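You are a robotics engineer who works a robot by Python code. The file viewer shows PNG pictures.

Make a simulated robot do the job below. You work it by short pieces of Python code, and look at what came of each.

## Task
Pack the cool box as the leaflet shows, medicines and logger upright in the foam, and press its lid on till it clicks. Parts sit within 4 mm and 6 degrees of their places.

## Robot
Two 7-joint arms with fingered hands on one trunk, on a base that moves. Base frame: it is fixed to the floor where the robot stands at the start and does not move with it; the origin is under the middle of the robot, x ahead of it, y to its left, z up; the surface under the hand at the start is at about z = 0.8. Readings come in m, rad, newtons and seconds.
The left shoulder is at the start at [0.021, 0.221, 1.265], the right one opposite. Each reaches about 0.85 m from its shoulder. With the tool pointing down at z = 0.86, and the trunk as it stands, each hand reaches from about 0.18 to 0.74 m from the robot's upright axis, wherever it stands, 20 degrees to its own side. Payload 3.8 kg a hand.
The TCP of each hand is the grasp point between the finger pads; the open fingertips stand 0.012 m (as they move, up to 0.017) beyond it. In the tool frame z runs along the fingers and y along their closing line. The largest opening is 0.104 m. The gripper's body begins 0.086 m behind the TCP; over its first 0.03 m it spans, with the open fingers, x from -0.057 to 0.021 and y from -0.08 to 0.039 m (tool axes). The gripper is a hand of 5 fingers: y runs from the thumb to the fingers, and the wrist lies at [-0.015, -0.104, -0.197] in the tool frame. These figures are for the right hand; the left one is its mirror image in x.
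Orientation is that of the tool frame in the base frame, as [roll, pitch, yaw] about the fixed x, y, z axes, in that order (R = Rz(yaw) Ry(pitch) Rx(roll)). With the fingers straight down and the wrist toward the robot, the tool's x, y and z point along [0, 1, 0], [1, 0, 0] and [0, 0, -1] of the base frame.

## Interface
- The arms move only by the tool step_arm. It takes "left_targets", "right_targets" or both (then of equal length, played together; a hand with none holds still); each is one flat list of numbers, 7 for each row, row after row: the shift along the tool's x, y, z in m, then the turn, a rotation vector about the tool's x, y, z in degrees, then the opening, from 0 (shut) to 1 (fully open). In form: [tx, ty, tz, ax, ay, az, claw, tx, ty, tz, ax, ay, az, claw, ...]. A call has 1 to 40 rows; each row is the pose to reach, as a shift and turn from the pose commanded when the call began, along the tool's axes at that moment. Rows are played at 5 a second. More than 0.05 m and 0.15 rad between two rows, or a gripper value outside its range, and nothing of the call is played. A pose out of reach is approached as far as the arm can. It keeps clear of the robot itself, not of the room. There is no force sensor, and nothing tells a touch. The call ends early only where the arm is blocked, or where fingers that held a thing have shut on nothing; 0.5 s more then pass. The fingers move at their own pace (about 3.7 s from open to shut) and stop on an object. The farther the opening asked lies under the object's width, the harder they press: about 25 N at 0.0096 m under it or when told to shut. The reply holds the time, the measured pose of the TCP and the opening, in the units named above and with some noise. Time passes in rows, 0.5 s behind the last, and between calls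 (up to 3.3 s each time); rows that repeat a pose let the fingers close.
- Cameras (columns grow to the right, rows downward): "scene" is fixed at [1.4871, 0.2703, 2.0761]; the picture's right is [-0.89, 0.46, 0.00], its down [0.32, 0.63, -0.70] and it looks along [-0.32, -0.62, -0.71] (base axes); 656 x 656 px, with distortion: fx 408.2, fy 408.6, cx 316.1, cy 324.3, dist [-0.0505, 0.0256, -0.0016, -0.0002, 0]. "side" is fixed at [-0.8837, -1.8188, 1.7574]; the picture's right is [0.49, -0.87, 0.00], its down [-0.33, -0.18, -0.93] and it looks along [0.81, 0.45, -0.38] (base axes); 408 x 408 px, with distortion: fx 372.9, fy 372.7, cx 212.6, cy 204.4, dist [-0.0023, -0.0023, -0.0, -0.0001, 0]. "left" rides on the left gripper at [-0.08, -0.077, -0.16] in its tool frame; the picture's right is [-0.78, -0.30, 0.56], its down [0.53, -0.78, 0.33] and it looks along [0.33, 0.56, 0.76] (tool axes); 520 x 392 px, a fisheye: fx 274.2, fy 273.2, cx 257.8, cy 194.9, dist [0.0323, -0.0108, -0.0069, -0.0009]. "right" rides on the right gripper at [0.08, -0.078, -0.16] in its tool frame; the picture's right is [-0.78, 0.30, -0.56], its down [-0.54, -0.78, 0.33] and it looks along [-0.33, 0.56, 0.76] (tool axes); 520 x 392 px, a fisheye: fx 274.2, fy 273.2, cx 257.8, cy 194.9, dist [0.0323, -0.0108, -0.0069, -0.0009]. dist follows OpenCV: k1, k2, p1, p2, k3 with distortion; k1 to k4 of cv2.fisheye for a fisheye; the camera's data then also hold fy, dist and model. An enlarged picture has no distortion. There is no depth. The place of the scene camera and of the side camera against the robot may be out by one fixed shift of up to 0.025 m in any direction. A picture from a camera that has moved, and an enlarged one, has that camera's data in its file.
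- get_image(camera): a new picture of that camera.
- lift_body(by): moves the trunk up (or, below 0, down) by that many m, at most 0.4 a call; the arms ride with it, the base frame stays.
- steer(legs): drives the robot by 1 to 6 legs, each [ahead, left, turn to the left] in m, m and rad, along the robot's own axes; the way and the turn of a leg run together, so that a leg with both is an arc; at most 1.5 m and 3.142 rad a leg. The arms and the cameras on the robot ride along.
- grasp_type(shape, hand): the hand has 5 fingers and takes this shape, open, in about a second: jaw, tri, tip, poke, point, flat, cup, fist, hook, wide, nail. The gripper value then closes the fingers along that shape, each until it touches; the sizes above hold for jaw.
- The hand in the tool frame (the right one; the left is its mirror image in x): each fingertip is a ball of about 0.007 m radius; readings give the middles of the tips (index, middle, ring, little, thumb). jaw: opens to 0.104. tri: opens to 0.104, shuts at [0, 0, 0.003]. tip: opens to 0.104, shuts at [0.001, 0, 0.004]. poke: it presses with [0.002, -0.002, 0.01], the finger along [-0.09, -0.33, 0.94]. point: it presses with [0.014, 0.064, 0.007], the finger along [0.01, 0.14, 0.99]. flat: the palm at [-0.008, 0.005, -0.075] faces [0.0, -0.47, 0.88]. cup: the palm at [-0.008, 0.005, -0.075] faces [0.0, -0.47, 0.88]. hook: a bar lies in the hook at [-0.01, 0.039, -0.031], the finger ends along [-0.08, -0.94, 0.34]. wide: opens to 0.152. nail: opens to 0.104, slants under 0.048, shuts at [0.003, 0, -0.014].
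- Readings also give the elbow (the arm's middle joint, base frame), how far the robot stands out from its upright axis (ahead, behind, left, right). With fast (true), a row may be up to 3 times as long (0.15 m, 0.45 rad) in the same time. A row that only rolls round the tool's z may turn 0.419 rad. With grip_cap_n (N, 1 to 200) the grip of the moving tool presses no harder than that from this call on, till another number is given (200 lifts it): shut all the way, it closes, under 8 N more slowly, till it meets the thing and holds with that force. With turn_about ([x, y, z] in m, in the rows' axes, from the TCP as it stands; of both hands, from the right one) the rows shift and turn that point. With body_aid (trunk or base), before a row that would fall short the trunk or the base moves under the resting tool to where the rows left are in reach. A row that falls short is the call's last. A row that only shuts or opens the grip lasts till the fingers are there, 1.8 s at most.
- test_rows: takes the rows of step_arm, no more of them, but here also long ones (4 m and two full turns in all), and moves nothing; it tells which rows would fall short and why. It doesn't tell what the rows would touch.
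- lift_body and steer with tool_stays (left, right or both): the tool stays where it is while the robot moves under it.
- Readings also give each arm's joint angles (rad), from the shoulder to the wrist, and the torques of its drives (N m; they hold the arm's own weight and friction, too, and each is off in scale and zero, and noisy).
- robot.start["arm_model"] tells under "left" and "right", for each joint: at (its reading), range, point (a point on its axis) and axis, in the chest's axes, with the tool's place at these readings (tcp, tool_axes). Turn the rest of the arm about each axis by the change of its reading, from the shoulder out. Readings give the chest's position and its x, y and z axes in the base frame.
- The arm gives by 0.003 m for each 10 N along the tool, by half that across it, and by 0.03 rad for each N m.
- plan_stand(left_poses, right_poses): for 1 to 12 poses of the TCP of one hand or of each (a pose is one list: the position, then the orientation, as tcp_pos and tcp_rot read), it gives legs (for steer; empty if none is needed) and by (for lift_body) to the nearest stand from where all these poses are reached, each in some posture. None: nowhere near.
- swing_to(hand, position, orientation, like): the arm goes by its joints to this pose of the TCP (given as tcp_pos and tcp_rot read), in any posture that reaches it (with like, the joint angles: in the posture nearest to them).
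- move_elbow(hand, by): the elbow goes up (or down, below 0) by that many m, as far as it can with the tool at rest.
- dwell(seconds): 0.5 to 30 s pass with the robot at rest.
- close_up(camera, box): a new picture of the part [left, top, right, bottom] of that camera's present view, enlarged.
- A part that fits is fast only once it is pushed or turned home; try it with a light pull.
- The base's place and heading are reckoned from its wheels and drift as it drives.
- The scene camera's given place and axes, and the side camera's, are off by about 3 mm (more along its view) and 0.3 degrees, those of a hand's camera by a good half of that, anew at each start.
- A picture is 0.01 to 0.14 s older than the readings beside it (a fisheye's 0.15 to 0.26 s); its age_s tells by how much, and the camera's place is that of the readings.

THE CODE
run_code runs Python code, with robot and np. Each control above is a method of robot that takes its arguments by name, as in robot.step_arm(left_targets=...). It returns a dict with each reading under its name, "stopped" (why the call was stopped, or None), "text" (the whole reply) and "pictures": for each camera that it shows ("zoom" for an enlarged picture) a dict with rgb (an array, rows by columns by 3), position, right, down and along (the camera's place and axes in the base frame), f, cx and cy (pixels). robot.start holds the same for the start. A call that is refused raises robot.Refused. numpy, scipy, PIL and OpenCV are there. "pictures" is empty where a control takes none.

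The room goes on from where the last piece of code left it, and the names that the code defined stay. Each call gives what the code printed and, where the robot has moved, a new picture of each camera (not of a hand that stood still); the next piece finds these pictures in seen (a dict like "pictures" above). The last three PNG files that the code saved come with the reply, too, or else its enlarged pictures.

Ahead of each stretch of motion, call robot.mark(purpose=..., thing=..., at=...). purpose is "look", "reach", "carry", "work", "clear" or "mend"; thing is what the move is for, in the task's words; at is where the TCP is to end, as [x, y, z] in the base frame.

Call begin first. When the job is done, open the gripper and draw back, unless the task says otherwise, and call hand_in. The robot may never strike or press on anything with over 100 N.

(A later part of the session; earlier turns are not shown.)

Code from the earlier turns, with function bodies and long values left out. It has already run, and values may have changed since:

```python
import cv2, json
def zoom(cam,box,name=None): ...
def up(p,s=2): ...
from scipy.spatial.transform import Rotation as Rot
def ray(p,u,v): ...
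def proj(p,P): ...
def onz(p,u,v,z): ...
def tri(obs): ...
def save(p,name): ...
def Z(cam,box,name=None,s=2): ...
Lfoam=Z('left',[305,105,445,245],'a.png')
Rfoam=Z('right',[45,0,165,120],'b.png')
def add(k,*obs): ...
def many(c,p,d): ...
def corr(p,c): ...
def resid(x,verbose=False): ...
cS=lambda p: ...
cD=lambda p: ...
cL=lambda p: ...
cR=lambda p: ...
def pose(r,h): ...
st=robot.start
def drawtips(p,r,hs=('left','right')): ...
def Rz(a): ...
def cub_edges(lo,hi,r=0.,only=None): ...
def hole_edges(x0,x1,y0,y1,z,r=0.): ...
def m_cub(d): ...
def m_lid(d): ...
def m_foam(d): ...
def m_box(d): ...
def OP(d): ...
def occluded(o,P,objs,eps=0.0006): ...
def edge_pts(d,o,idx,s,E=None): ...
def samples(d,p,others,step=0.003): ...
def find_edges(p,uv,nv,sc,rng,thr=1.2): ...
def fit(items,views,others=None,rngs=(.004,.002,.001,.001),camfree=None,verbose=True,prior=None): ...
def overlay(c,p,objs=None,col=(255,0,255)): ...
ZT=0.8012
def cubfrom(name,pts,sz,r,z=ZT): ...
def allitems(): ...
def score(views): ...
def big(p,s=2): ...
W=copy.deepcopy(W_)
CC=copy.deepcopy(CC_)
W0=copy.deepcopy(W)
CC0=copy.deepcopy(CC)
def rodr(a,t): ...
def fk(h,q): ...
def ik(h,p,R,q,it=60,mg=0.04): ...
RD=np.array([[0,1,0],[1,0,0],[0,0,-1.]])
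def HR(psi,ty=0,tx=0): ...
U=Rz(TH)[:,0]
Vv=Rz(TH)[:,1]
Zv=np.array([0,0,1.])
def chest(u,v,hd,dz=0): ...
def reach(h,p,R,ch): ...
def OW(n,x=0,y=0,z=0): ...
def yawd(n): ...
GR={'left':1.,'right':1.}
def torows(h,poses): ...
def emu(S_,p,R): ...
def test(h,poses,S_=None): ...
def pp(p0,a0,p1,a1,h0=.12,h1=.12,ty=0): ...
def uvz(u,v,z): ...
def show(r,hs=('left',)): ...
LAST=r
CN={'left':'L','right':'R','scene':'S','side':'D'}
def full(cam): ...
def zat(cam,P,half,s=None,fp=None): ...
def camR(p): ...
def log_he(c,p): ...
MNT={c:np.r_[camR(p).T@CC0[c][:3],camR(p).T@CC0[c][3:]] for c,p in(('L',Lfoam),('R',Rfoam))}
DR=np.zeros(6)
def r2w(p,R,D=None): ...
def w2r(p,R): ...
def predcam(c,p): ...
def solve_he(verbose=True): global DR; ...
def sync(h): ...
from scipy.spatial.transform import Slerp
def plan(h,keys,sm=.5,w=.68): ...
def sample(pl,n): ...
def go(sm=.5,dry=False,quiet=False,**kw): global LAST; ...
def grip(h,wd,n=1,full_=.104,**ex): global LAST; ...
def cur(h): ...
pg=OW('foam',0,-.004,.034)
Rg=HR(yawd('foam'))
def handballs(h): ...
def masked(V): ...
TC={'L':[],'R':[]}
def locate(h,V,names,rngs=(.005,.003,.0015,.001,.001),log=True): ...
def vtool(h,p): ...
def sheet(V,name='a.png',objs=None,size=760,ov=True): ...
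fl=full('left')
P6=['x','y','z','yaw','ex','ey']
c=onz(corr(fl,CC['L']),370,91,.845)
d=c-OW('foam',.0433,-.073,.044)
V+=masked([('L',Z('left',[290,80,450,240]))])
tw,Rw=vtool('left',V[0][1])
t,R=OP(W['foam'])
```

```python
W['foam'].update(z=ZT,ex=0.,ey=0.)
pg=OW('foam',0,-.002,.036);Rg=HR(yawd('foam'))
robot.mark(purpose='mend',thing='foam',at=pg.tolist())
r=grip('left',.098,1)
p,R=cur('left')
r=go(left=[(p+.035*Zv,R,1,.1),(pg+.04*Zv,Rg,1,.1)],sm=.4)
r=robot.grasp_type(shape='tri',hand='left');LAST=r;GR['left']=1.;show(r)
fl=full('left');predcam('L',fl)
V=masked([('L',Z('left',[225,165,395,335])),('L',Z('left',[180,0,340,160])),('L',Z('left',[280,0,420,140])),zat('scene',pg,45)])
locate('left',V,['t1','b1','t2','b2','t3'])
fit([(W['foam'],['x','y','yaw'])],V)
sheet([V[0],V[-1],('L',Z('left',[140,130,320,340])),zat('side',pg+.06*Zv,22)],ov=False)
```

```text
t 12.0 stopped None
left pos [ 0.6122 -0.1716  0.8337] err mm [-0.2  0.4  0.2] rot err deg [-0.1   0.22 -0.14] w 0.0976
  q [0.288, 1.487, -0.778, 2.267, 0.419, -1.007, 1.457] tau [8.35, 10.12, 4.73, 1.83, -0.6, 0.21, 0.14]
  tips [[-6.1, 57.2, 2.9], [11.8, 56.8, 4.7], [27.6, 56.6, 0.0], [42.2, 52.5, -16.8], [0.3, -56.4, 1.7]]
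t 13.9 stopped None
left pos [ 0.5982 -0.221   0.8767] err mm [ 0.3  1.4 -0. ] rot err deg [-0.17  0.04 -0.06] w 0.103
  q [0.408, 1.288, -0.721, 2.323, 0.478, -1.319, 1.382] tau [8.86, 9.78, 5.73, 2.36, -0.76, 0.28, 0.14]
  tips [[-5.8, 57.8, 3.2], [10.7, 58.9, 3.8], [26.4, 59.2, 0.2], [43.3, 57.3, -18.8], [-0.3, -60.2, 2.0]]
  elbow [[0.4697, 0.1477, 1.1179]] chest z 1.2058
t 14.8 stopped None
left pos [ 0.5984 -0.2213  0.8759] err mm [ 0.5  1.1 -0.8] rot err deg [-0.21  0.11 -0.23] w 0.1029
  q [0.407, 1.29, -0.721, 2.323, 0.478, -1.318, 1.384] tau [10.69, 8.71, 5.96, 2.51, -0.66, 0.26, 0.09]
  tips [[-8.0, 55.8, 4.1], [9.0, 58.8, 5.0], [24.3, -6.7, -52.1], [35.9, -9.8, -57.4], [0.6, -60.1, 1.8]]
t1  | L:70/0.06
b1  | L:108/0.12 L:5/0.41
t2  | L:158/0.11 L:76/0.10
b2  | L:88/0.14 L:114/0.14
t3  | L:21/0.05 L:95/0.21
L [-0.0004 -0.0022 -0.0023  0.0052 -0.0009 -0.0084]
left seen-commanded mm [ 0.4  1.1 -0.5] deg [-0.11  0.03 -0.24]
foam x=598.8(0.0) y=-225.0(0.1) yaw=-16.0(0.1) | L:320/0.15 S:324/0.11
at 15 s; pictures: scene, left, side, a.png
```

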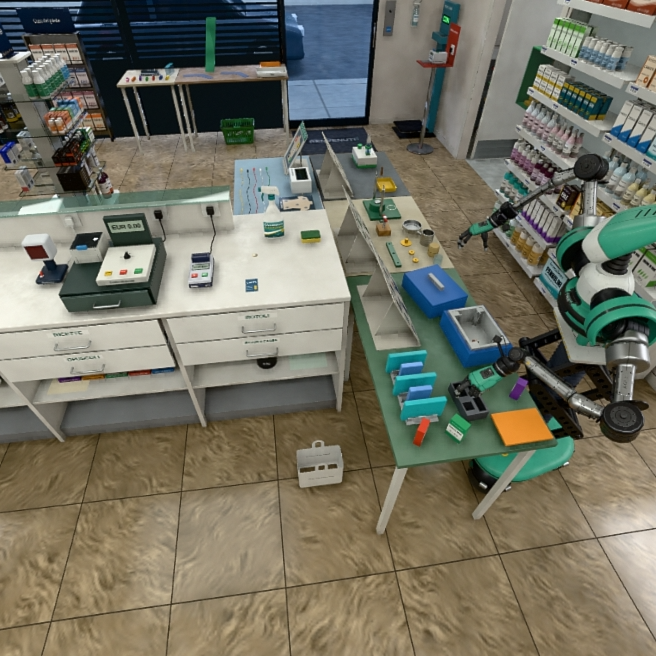

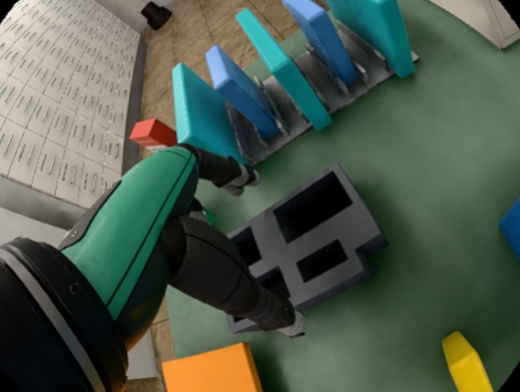

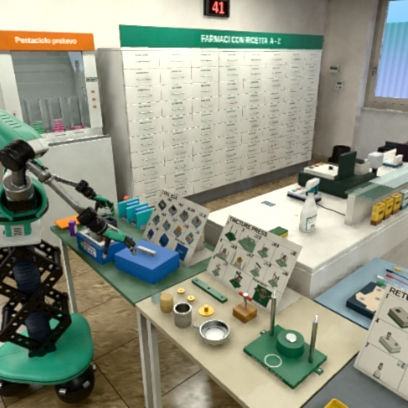

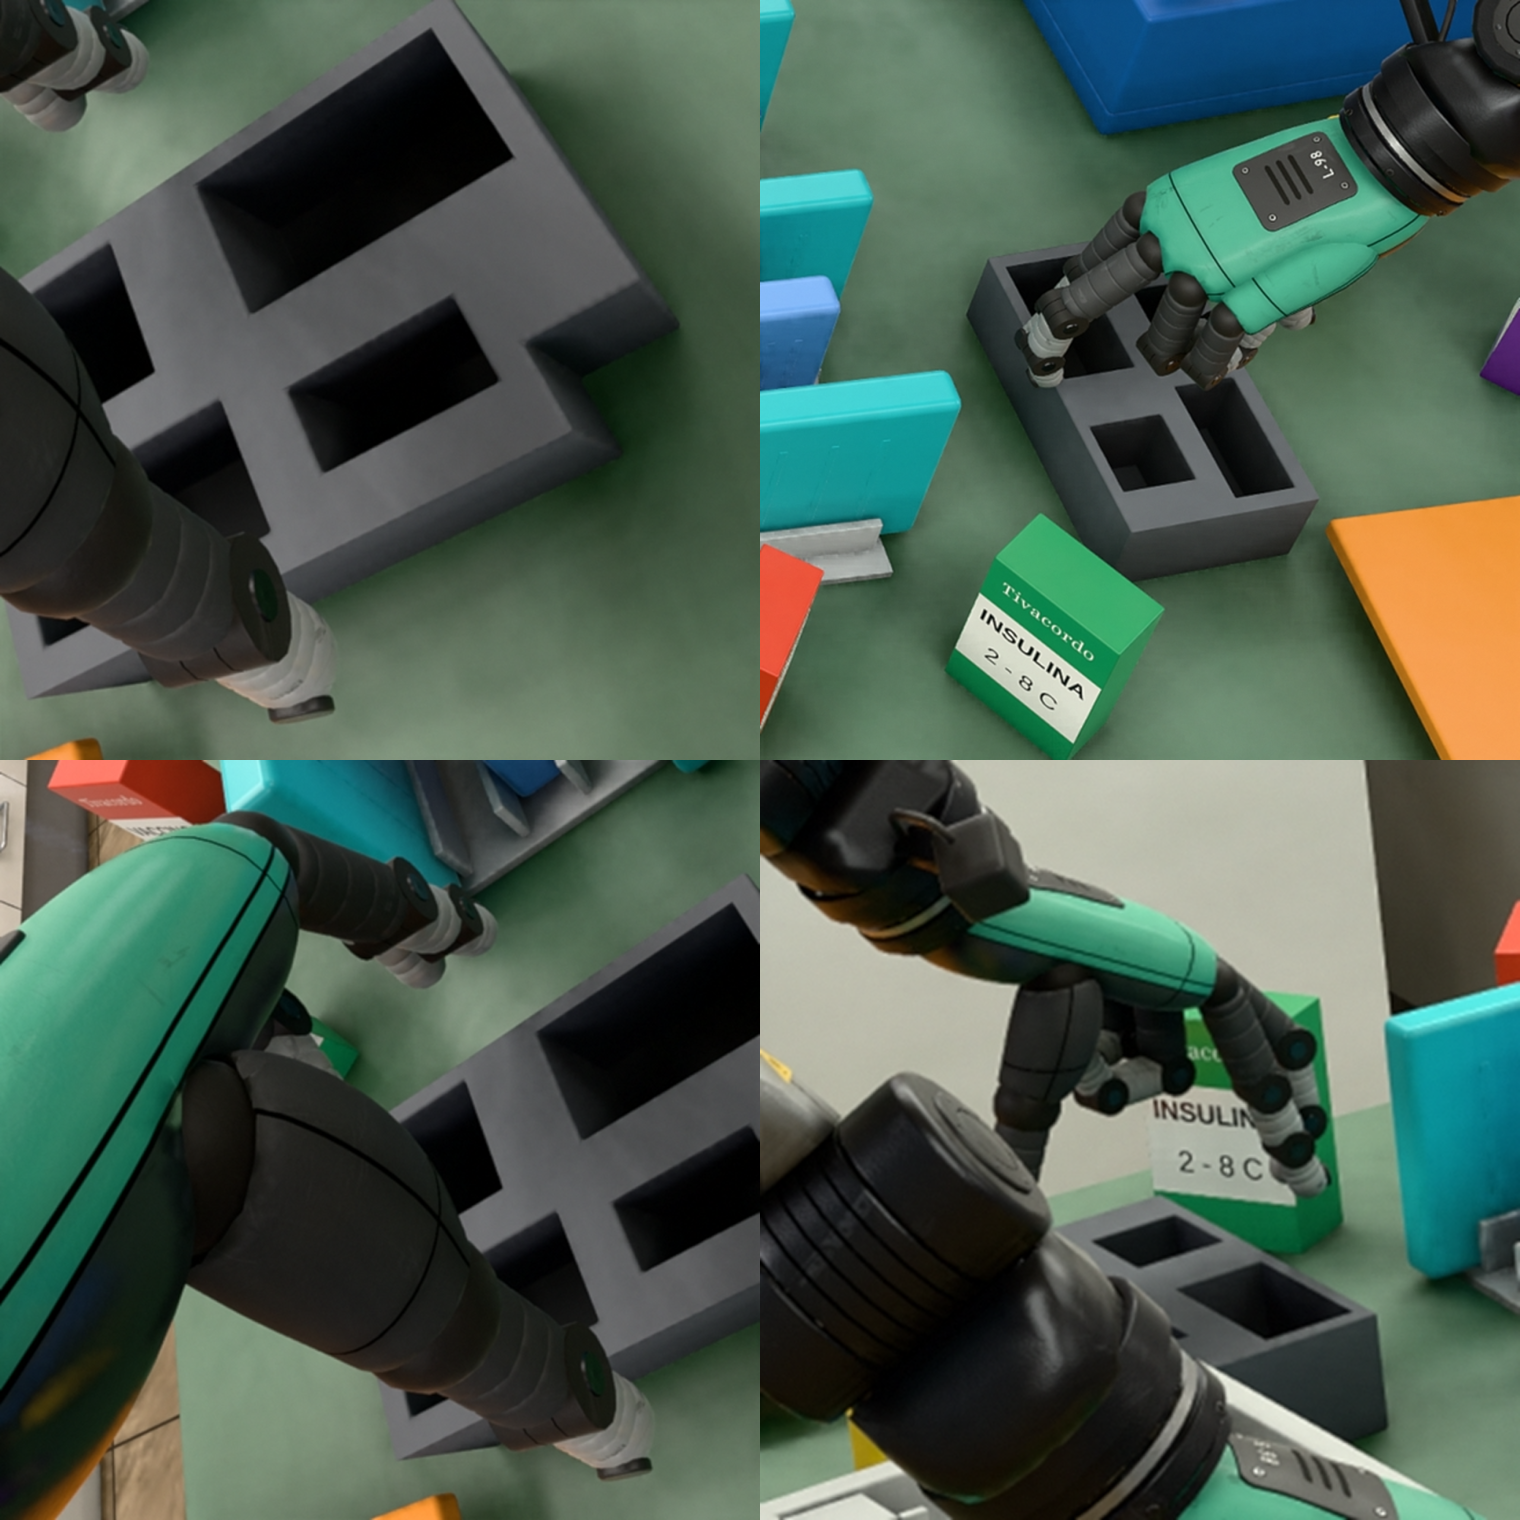

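```python
pg=OW('foam',0,0,.034);Rg=HR(yawd('foam'))
robot.mark(purpose='reach',thing='foam',at=pg.tolist())
r=go(left=[(pg,Rg,None,.08)],sm=.4)
r=grip('left',.078,2,grip_cap_n=7)
fl=full('left');predcam('L',fl)
V=masked([('L',Z('left',[215,125,405,315])),('L',Z('left',[160,0,320,160])),('L',Z('left',[280,0,420,140])),zat('scene',pg,45)])
locate('left',V,['t1','b1','t2','b2','t3'],log=False)
fit([(W['foam'],P6)],V)
sheet([V[0],V[-1]])
```

```text
t 16.2 stopped None
left pos [ 0.5972 -0.2197  0.8339] err mm [-0.9  0.7 -0.8] rot err deg [-0.22  0.25 -0.14] w 0.1029
  q [0.347, 1.236, -0.773, 2.248, 0.361, -1.255, 1.414] tau [9.3, 9.35, 5.04, 2.54, -0.66, 0.28, 0.19]
  tips [[-8.0, 55.8, 4.1], [9.0, 58.8, 5.0], [25.7, -6.8, -55.4], [36.1, -9.0, -61.9], [-0.5, -59.4, 0.9]]
  elbow [[0.467, 0.144, 1.095]] chest z 1.2058
t 17.5 stopped None
left pos [ 0.5973 -0.2196  0.8342] err mm [-0.8  0.8 -0.5] rot err deg [-0.03  0.08 -0.25] w 0.0862
  q [0.347, 1.236, -0.773, 2.248, 0.361, -1.255, 1.414] tau [9.76, 8.83, 4.71, 3.27, -0.56, 0.19, 0.14]
  tips [[-8.6, 49.1, 3.8], [7.7, 49.0, 4.0], [24.2, -7.8, -60.7], [35.0, -7.6, -67.0], [-0.2, -50.3, 3.6]]
t1  | L:6/0.57 L:88/0.06
b1  | L:114/0.09
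t2  | L:131/0.06 L:45/0.09
b2  | L:25/0.07 L:65/0.18
t3  | L:51/0.17
L [-0.0002 -0.0017 -0.0023  0.0043 -0.0014 -0.0083]
left seen-commanded mm [ 0.8  0.9 -1.7] deg [-0.19  0.05 -0.39]
foam x=598.5(0.1) y=-225.6(0.1) z=802.2(0.1) yaw=-17.6(0.1) ex=-0.2(0.1) ey=0.5(0.1) | L:260/0.17 L:36/0.17 L:7/0.10 S:279/0.09
at 17 s; pictures: scene, left, side, a.png
```

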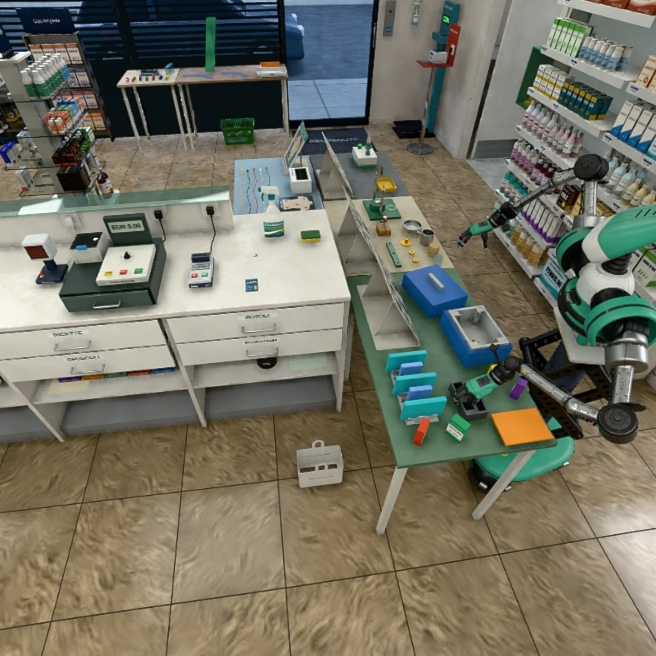

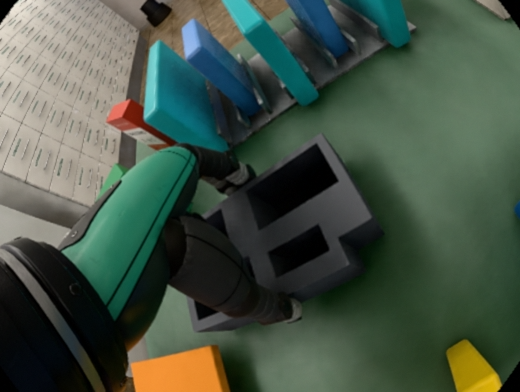

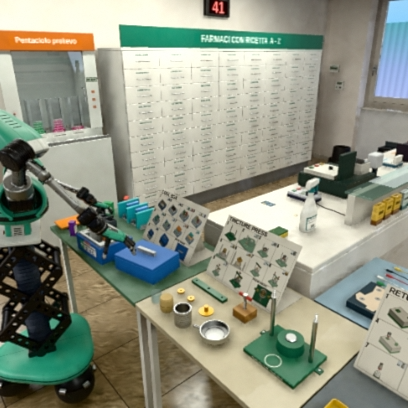

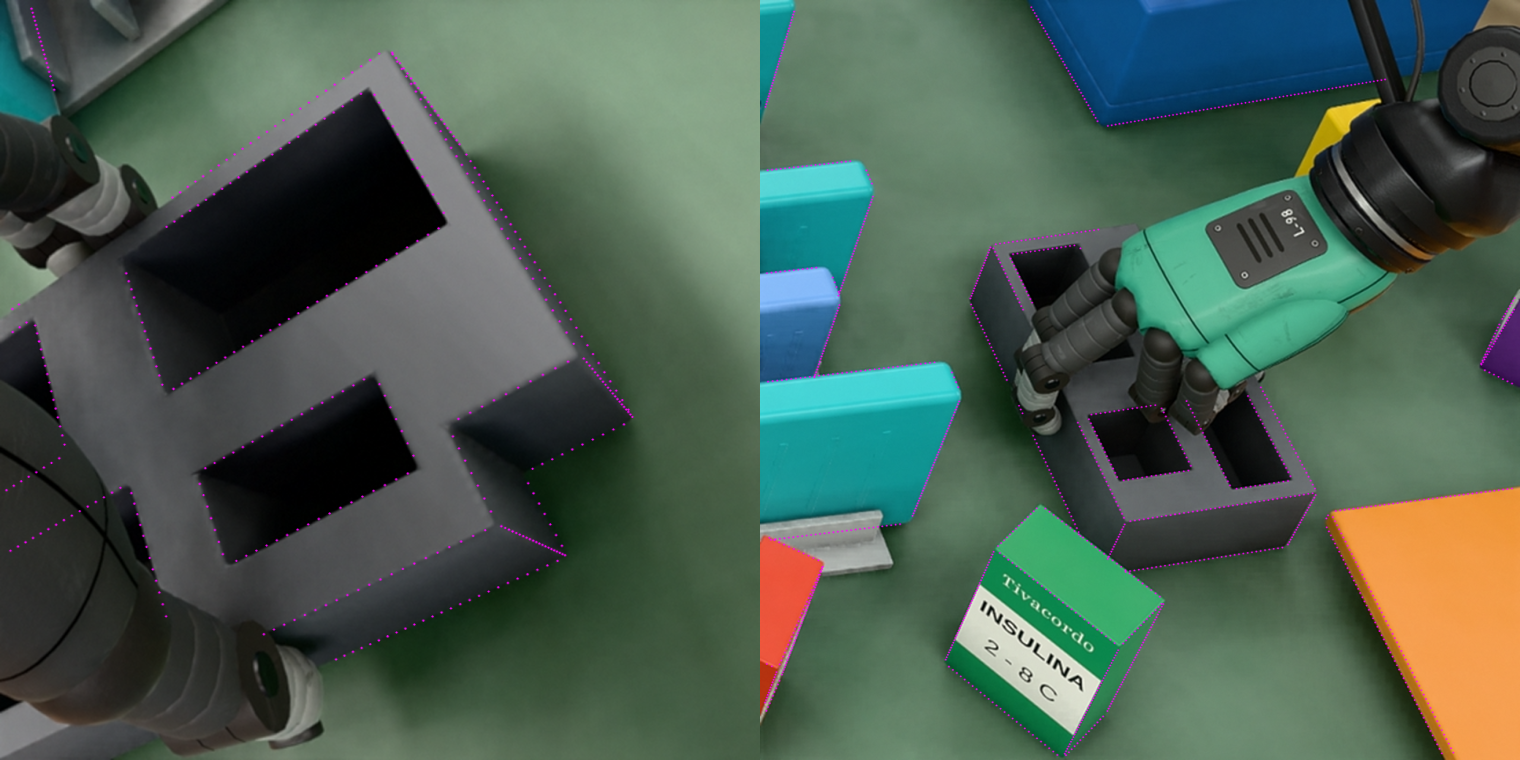

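```python
HOLD={}
def attach(h,n):
    p,R=cur(h);t,Ro=OP(W[n]);HOLD[h]=(n,R.T@(t-p),R.T@Ro)
def setpose(n,t,R):
    d=W[n];R=R@d.get('R0',np.eye(3)).T;z=R[:,2];ax=np.cross(Zv,z);s=np.linalg.norm(ax);rv=ax/s*np.arctan2(s,z[2]) if s>1e-9 else np.zeros(3)
    Ry=Rot.from_rotvec(-rv).as_matrix()@R;d.update(x=t[0],y=t[1],z=t[2],ex=rv[0],ey=rv[1],yaw=np.arctan2(Ry[1,0],Ry[0,0]))
def follow(h):
    n,t,Ro=HOLD[h];p,R=cur(h);setpose(n,p+R@t,R@Ro)
def toolfor(h,t,Ro):
    n,tr,Rr=HOLD[h];R=Ro@Rr.T;return t-R@tr,R
def inbox(x,y,z,a=0): return OW('box',x,y,z),OP(W['box'])[1]@Rz(np.radians(a))
def relbox(n,x=0,y=0,z=0,a=0):
    t,R=OP(W[n]);tb,Rb=inbox(x,y,z,a);Rbb=OP(W['box'])[1]
    print(n,'off target: bottom mm',(Rbb.T@(t-tb)*1000).round(1),'turn deg',(Rbb.T@Rot.from_matrix(R@Rb.T).as_rotvec(degrees=True)).round(2))
attach('left','foam')
p,R=cur('left');pt,Rt=toolfor('left',*inbox(0,0,.111,180));a0=yawd('foam')
keys=[(p+.10*Zv,R,None,.13),(p+.135*Zv-.02*Vv,HR(a0-15),None,.15),(uvz(.59,-.17,.975),HR(a0-90),None,.15),(pt+.022*Zv,Rt,None,.15),(pt,Rt,None,.08)]
robot.mark(purpose='carry',thing='foam',at=toolfor('left',*inbox(0,0,.02,180))[0].tolist())
r=go(left=keys,sm=.6)
follow('left')
fl=full('left');predcam('L',fl)
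V=masked([('L',Z('left',[215,125,405,315])),zat('scene',OW('foam',z=.0),48),zat('side',OW('foam'),36)])
sheet(V)
```

```text
t 24.2 stopped None
left pos [ 0.3696 -0.4517  0.9439] err mm [ 0.6 -0.2 -1.6] rot err deg [ 0.02  0.25 -0.03] w 0.0857
  q [1.178, 0.223, -1.15, 1.484, 1.74, -1.789, -1.487] tau [17.19, 0.13, 5.86, 3.22, 0.64, 0.3, 0.07]
  tips [[-8.6, 49.1, 3.8], [7.7, 49.0, 4.0], [25.5, -4.5, -65.1], [37.4, -4.8, -70.3], [-0.3, -49.2, 2.9]]
  elbow [[0.4995, -0.1669, 1.0802]] chest z 1.2058
at 24 s; pictures: scene, left, side, a.png
```

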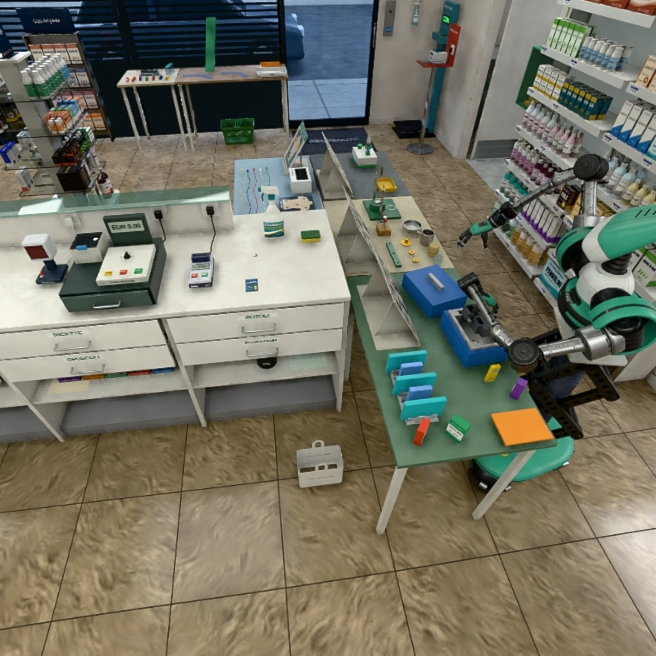

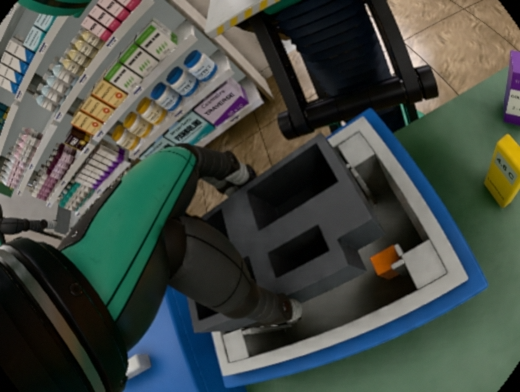

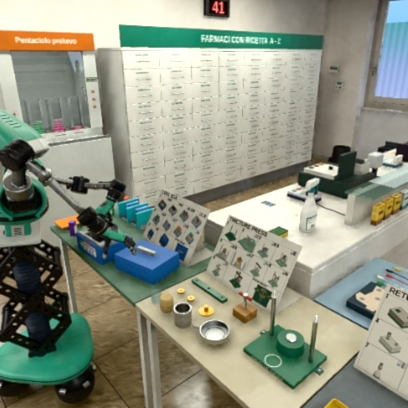

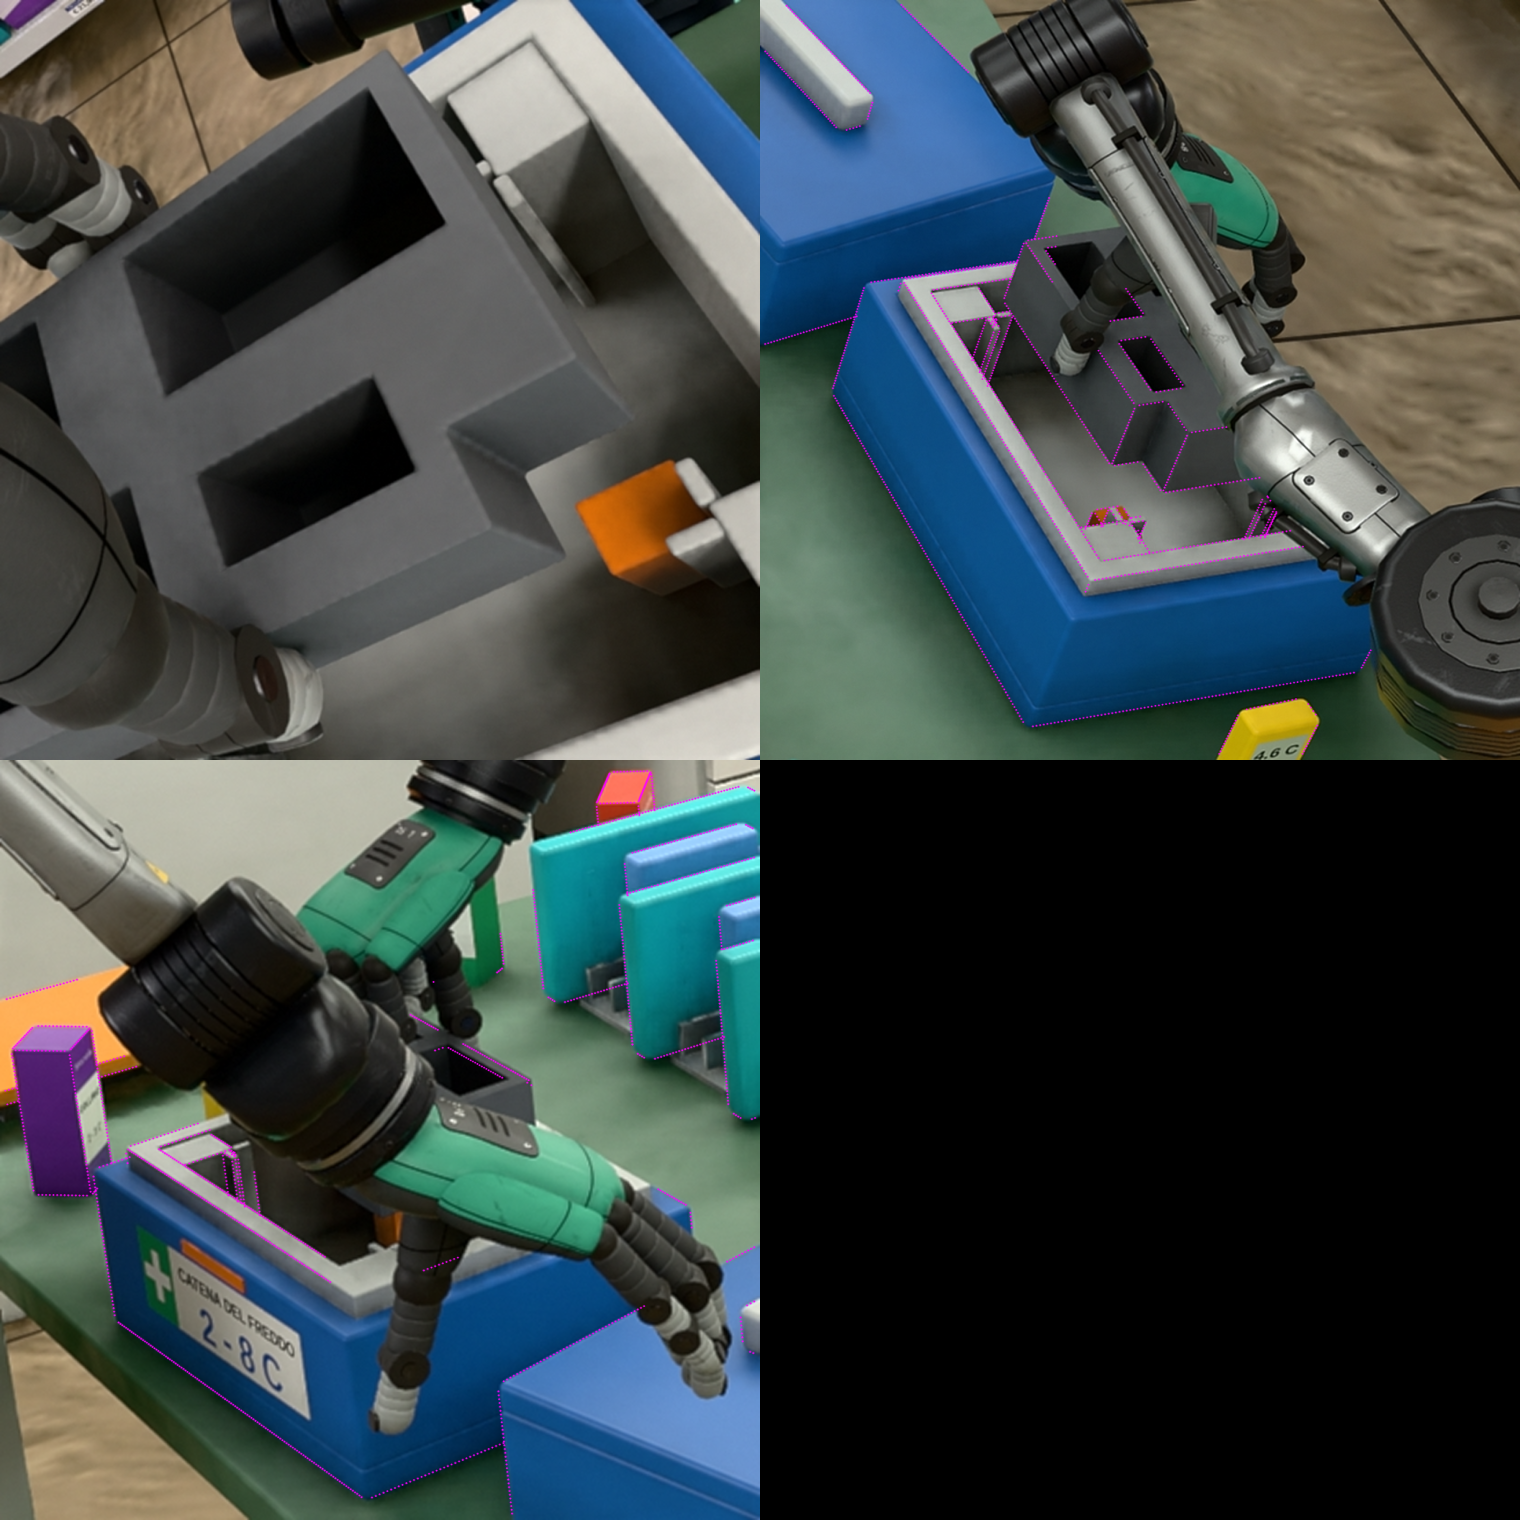

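```python
def masked(V):
    Bs=handballs('left')+handballs('right')
    for c,p in V:
        o=corr(p,CC[c])['position'];p['balls']=[(b,r) for b,r in Bs if (b-o)@p['along']>r+.01]
    return V
def boxviews(P,h='left',extra=()):
    f=full(h);c=CN[h];predcam(c,f)
    bx=[[215,125,375,285],[300,90,460,250],[330,210,500,380],[190,240,340,390]]
    if h=='right': bx=[[519-b[2],b[1],519-b[0],b[3]] for b in bx]
    V=[(c,Z(h,b)) for b in bx]+[zat('scene',P,48),zat('side',P,36)]+list(extra)
    return masked(V)
def relfix(V,names=('box',)):
    for c in 'SD':
        vs=[v for v in V if v[0]==c]
        if vs: CC[c]=CC0[c].copy();fit([(W[n],[]) for n in names],vs,rngs=(.001,.001),camfree={c:(1e-5,.0003)},verbose=False);print(c,'shift mm',((CC[c]-CC0[c])[3:]*1800).round(2),end='; ')
    print()
V=boxviews(OW('foam'))
locate('left',V,['box']);relfix(V)
fit([(W['foam'],P6)],V[:4],rngs=(.003,.0015,.001));relbox('foam',0,0,.111,180)
fit([(W['foam'],P6)],V,rngs=(.0015,.001));relbox('foam',0,0,.111,180)
sheet([V[1],V[2]])
```

```text
box  | L:160/0.17 L:353/0.12 L:403/0.16 L:126/0.11
L [-0.0012 -0.0051 -0.0008 -0.002   0.0019 -0.0053]
left seen-commanded mm [ 1.3 -1.1  1.2] deg [-0.09  0.28 -0.13]
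S shift mm [-0.1   0.04  0.08]; D shift mm [-0.15 -0.17  0.13]; 
foam x=369.4(0.1) y=-454.3(0.1) z=915.5(0.2) yaw=164.5(0.1) ex=0.7(0.1) ey=0.2(0.1) | L:238/0.05 L:131/0.06 L:79/0.11 L:70/0.06
foam off target: bottom mm [0.7 0.8 3.3] turn deg [0.6  0.38 0.05]
foam x=369.0(0.1) y=-454.1(0.1) z=914.4(0.1) yaw=164.5(0.1) ex=1.1(0.1) ey=0.4(0.1) | L:239/0.17 L:131/0.11 L:78/0.18 L:68/0.24 S:189/0.40 D:53/0.14
foam off target: bottom mm [0.2 0.8 2.2] turn deg [0.91 0.65 0.08]
at 24 s; pictures: a.png
```

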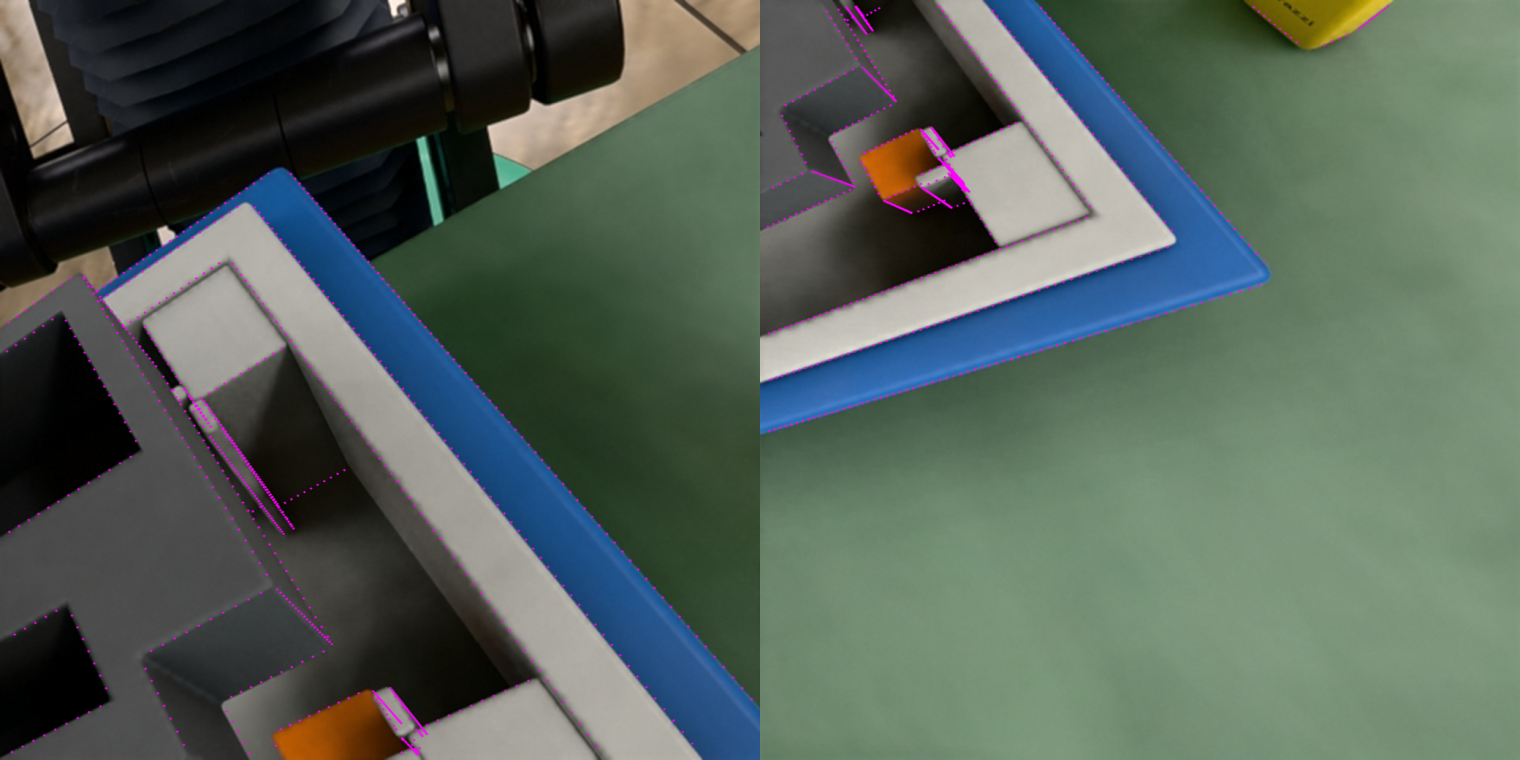

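```python
def joint(h,n,V,fixed=('box',),rngs=(.0015,.001,.001),keys=P6,prior=None):
    cf={c:(.002,.005) for c in 'LR' if any(v[0]==c for v in V)}
    fit([(W[n],keys)]+[(W[f],[]) for f in fixed],V,rngs=rngs,camfree=cf,prior=prior)
joint('left','foam',V);relbox('foam',0,0,.111,180);attach('left','foam')
r=go(left=[(*toolfor('left',*inbox(0,0,.104,180)),None,.03),(*toolfor('left',*inbox(0,0,.086,180)),None,.03)],sm=.3)
def check(h,n,tgt,fixed=('box',),log=False,rngs=(.004,.002,.001),extra=(),keys=P6,prior=None):
    global V
    follow(h);V=boxviews(OW(n),h,extra);c=CN[h]
    fit([(W[f],[]) for f in fixed],[v for v in V if v[0]==c],rngs=(.005,.003,.0015,.001),camfree={c:(.002,.005)},verbose=False);relfix(V,fixed)
    fit([(W[n],keys)],V,rngs=rngs,verbose=False,prior=prior);joint(h,n,V,fixed,keys=keys,prior=prior)
    if log: log_he(c,V[0][1]);solve_he(False);t,R=pose(LAST,h);TC[c].append((R.T@(V[0][1]['position']-t),R.T@camR(V[0][1])))
    tw,Rw=vtool(h,V[0][1]);pc,Rc=cur(h);t,Ro=OP(W[n])
    print(h,'seen-commanded mm',((tw-pc)*1000).round(1),'deg',Rot.from_matrix(Rw@Rc.T).as_rotvec(degrees=True).round(2),'in hand',(Rw.T@(t-tw)*1000).round(1),Rot.from_matrix(RD@Rw.T@Ro).as_euler('xyz',degrees=True).round(1))
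    relbox(n,*tgt)
check('left','foam',(0,0,.086,180));sheet([V[1],V[4]])
```

```text
foam x=369.1(0.1) y=-454.1(0.1) z=914.2(0.1) yaw=164.5(0.1) ex=0.8(0.1) ey=0.5(0.1) | L:238/0.10 L:131/0.07 L:79/0.14 L:70/0.11 S:197/0.24 D:52/0.12
box  | L:156/0.18 L:355/0.15 L:406/0.18 L:131/0.08 S:617/0.09 D:354/0.12
L [-0.0002 -0.005  -0.0019 -0.002   0.0066 -0.0046]
foam off target: bottom mm [0.4 0.9 2. ] turn deg [0.65 0.75 0.02]
t 25.9 stopped None
left pos [ 0.369  -0.4516  0.9182] err mm [ 0.9  0.2 -0.3] rot err deg [0.02 0.11 0.  ] w 0.0851
  q [1.14, 0.234, -1.175, 1.487, 1.691, -1.747, -1.525] tau [16.63, -0.19, 6.24, 2.98, 0.71, 0.15, 0.13]
  tips [[-9.0, 47.7, 4.5], [7.7, 49.0, 4.0], [25.5, -4.5, -65.1], [37.4, -4.8, -70.3], [-0.3, -49.2, 2.9]]
  elbow [[0.4965, -0.1642, 1.0663]] chest z 1.2058
S shift mm [-0.09  0.02  0.01]; D shift mm [-0.17 -0.18  0.16]; 
foam x=368.8(0.1) y=-454.4(0.1) z=887.2(0.1) yaw=164.8(0.1) ex=-0.4(0.1) ey=-0.4(0.1) | L:236/0.07 L:130/0.09 L:77/0.15 L:67/0.08 S:207/0.14 D:15/0.32
box  | L:204/0.09 L:382/0.11 L:320/0.15 L:127/0.10 S:590/0.10 D:346/0.14
L [ 0.0007 -0.0045 -0.0015 -0.0046  0.0042 -0.0058]
left seen-commanded mm [ 1.2 -0.3  0.1] deg [-0.28  0.2   0.02] in hand [-2.  -0.2 31.2] [-1.2  0.3 -1.3]
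foam off target: bottom mm [0.1 0.5 0. ] turn deg [-0.25 -0.52  0.32]
at 26 s; pictures: scene, left, side, a.png
```

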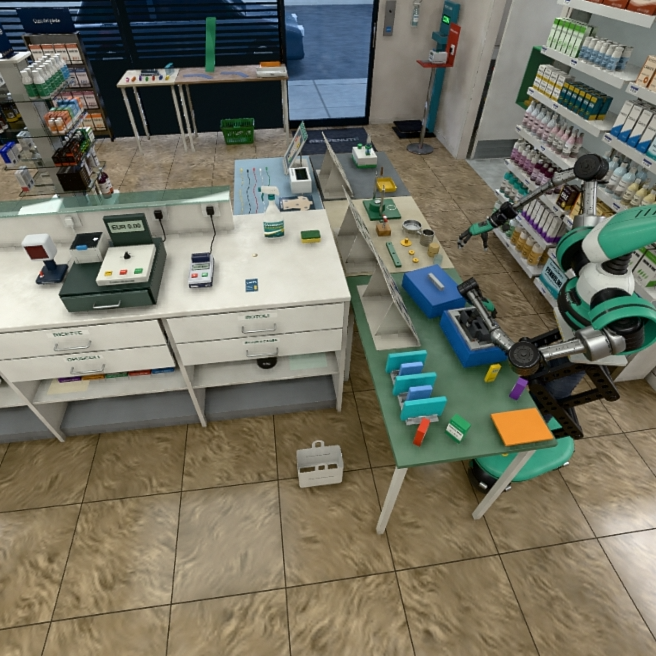

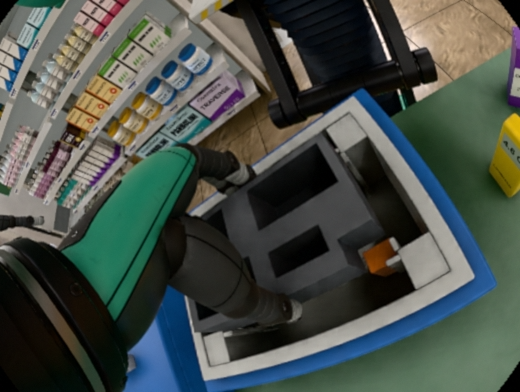

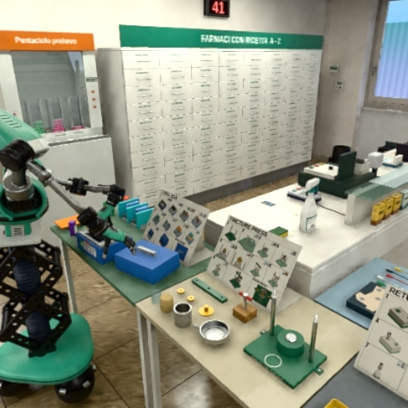

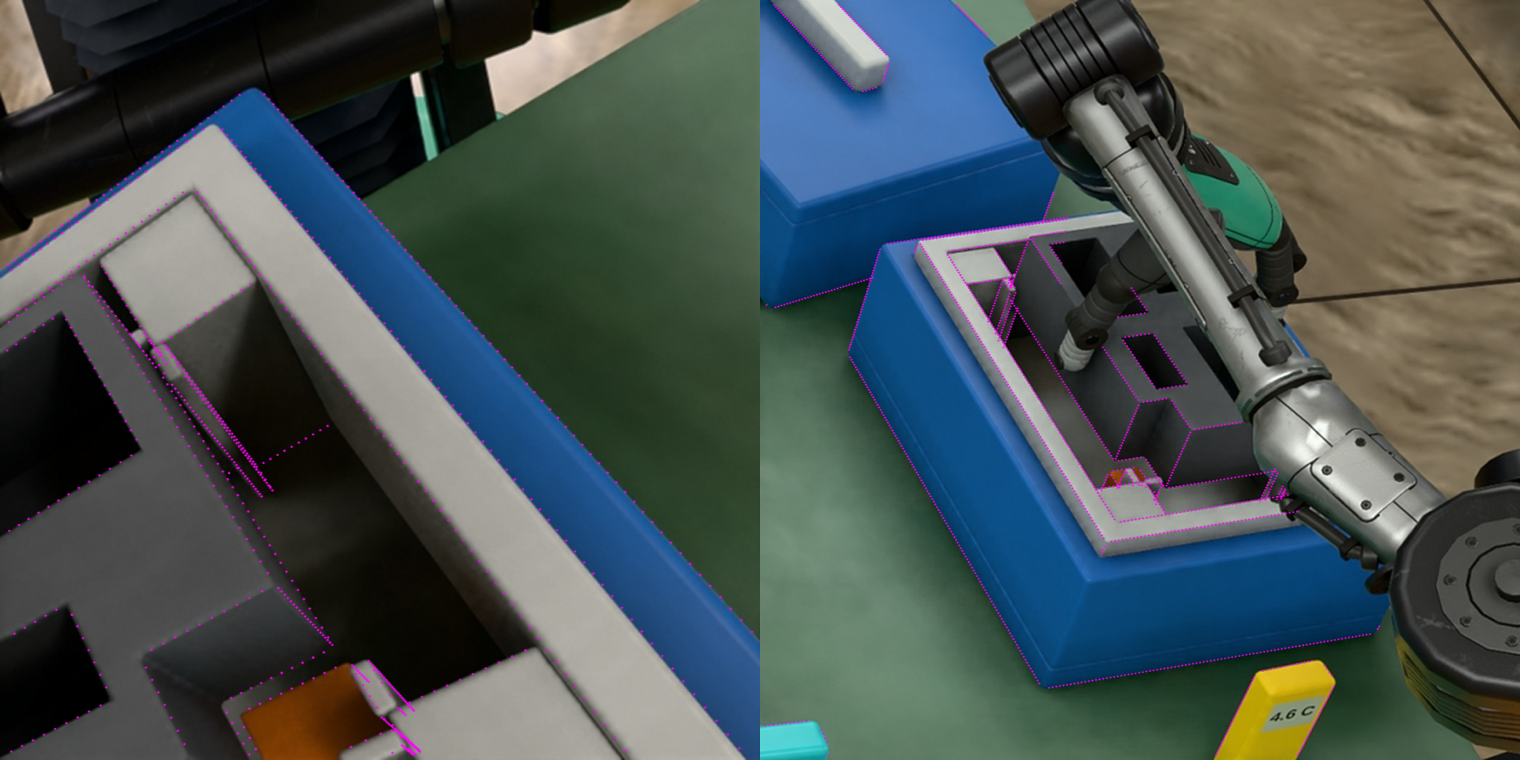

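```python
def blend(h,n,k=.6):
    old=HOLD[h];attach(h,n);new=HOLD[h]
    HOLD[h]=(n,old[1]*(1-k)+new[1]*k,Slerp([0,1],Rot.from_matrix([old[2],new[2]]))(k).as_matrix())
blend('left','foam')
r=go(left=[(*toolfor('left',*inbox(0,0,.073,180)),None,.03),(*toolfor('left',*inbox(0,0,.028,180)),None,.06),(*toolfor('left',*inbox(0,0,.020,180)),None,.025)],sm=.3)
check('left','foam',(0,0,.020,180),log=True);sheet([V[1],V[4]])
```

```text
t 28.1 stopped None
left pos [ 0.3689 -0.4534  0.852 ] err mm [ 0.7 -1.1 -0.5] rot err deg [-0.2  -0.16  0.2 ] w 0.0851
  q [1.058, 0.218, -1.229, 1.396, 1.606, -1.674, -1.639] tau [15.5, -0.95, 5.18, 3.17, 0.57, 0.24, 0.11]
  tips [[-9.0, 47.7, 4.5], [7.9, 49.1, 4.1], [25.5, -4.5, -65.1], [37.4, -4.8, -70.3], [-0.3, -49.2, 2.9]]
  elbow [[0.479, -0.1605, 1.0457]] chest z 1.2059
S shift mm [ 0.03 -0.1  -0.24]; D shift mm [-0.14 -0.13  0.11]; 
foam x=369.5(0.2) y=-454.6(0.1) z=822.5(0.2) yaw=164.7(0.1) ex=-0.4(0.1) ey=-0.7(0.2) | L:204/0.08 L:93/0.06 L:33/0.12 L:64/0.20 S:126/0.24 D:5/0.82
box  | L:134/0.16 L:287/0.19 L:237/0.17 L:76/0.09 S:502/0.10 D:351/0.14
L [-0.001  -0.0038 -0.0007 -0.0025 -0.0038 -0.0036]
left seen-commanded mm [ 1.2 -0.5  1.2] deg [-0.34 -0.33  0.2 ] in hand [-2.2 -0.5 31. ] [-1.   0.3 -1.3]
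foam off target: bottom mm [0.9 0.5 1.3] turn deg [-0.24 -0.77  0.27]
at 28 s; pictures: scene, left, side, a.png
```

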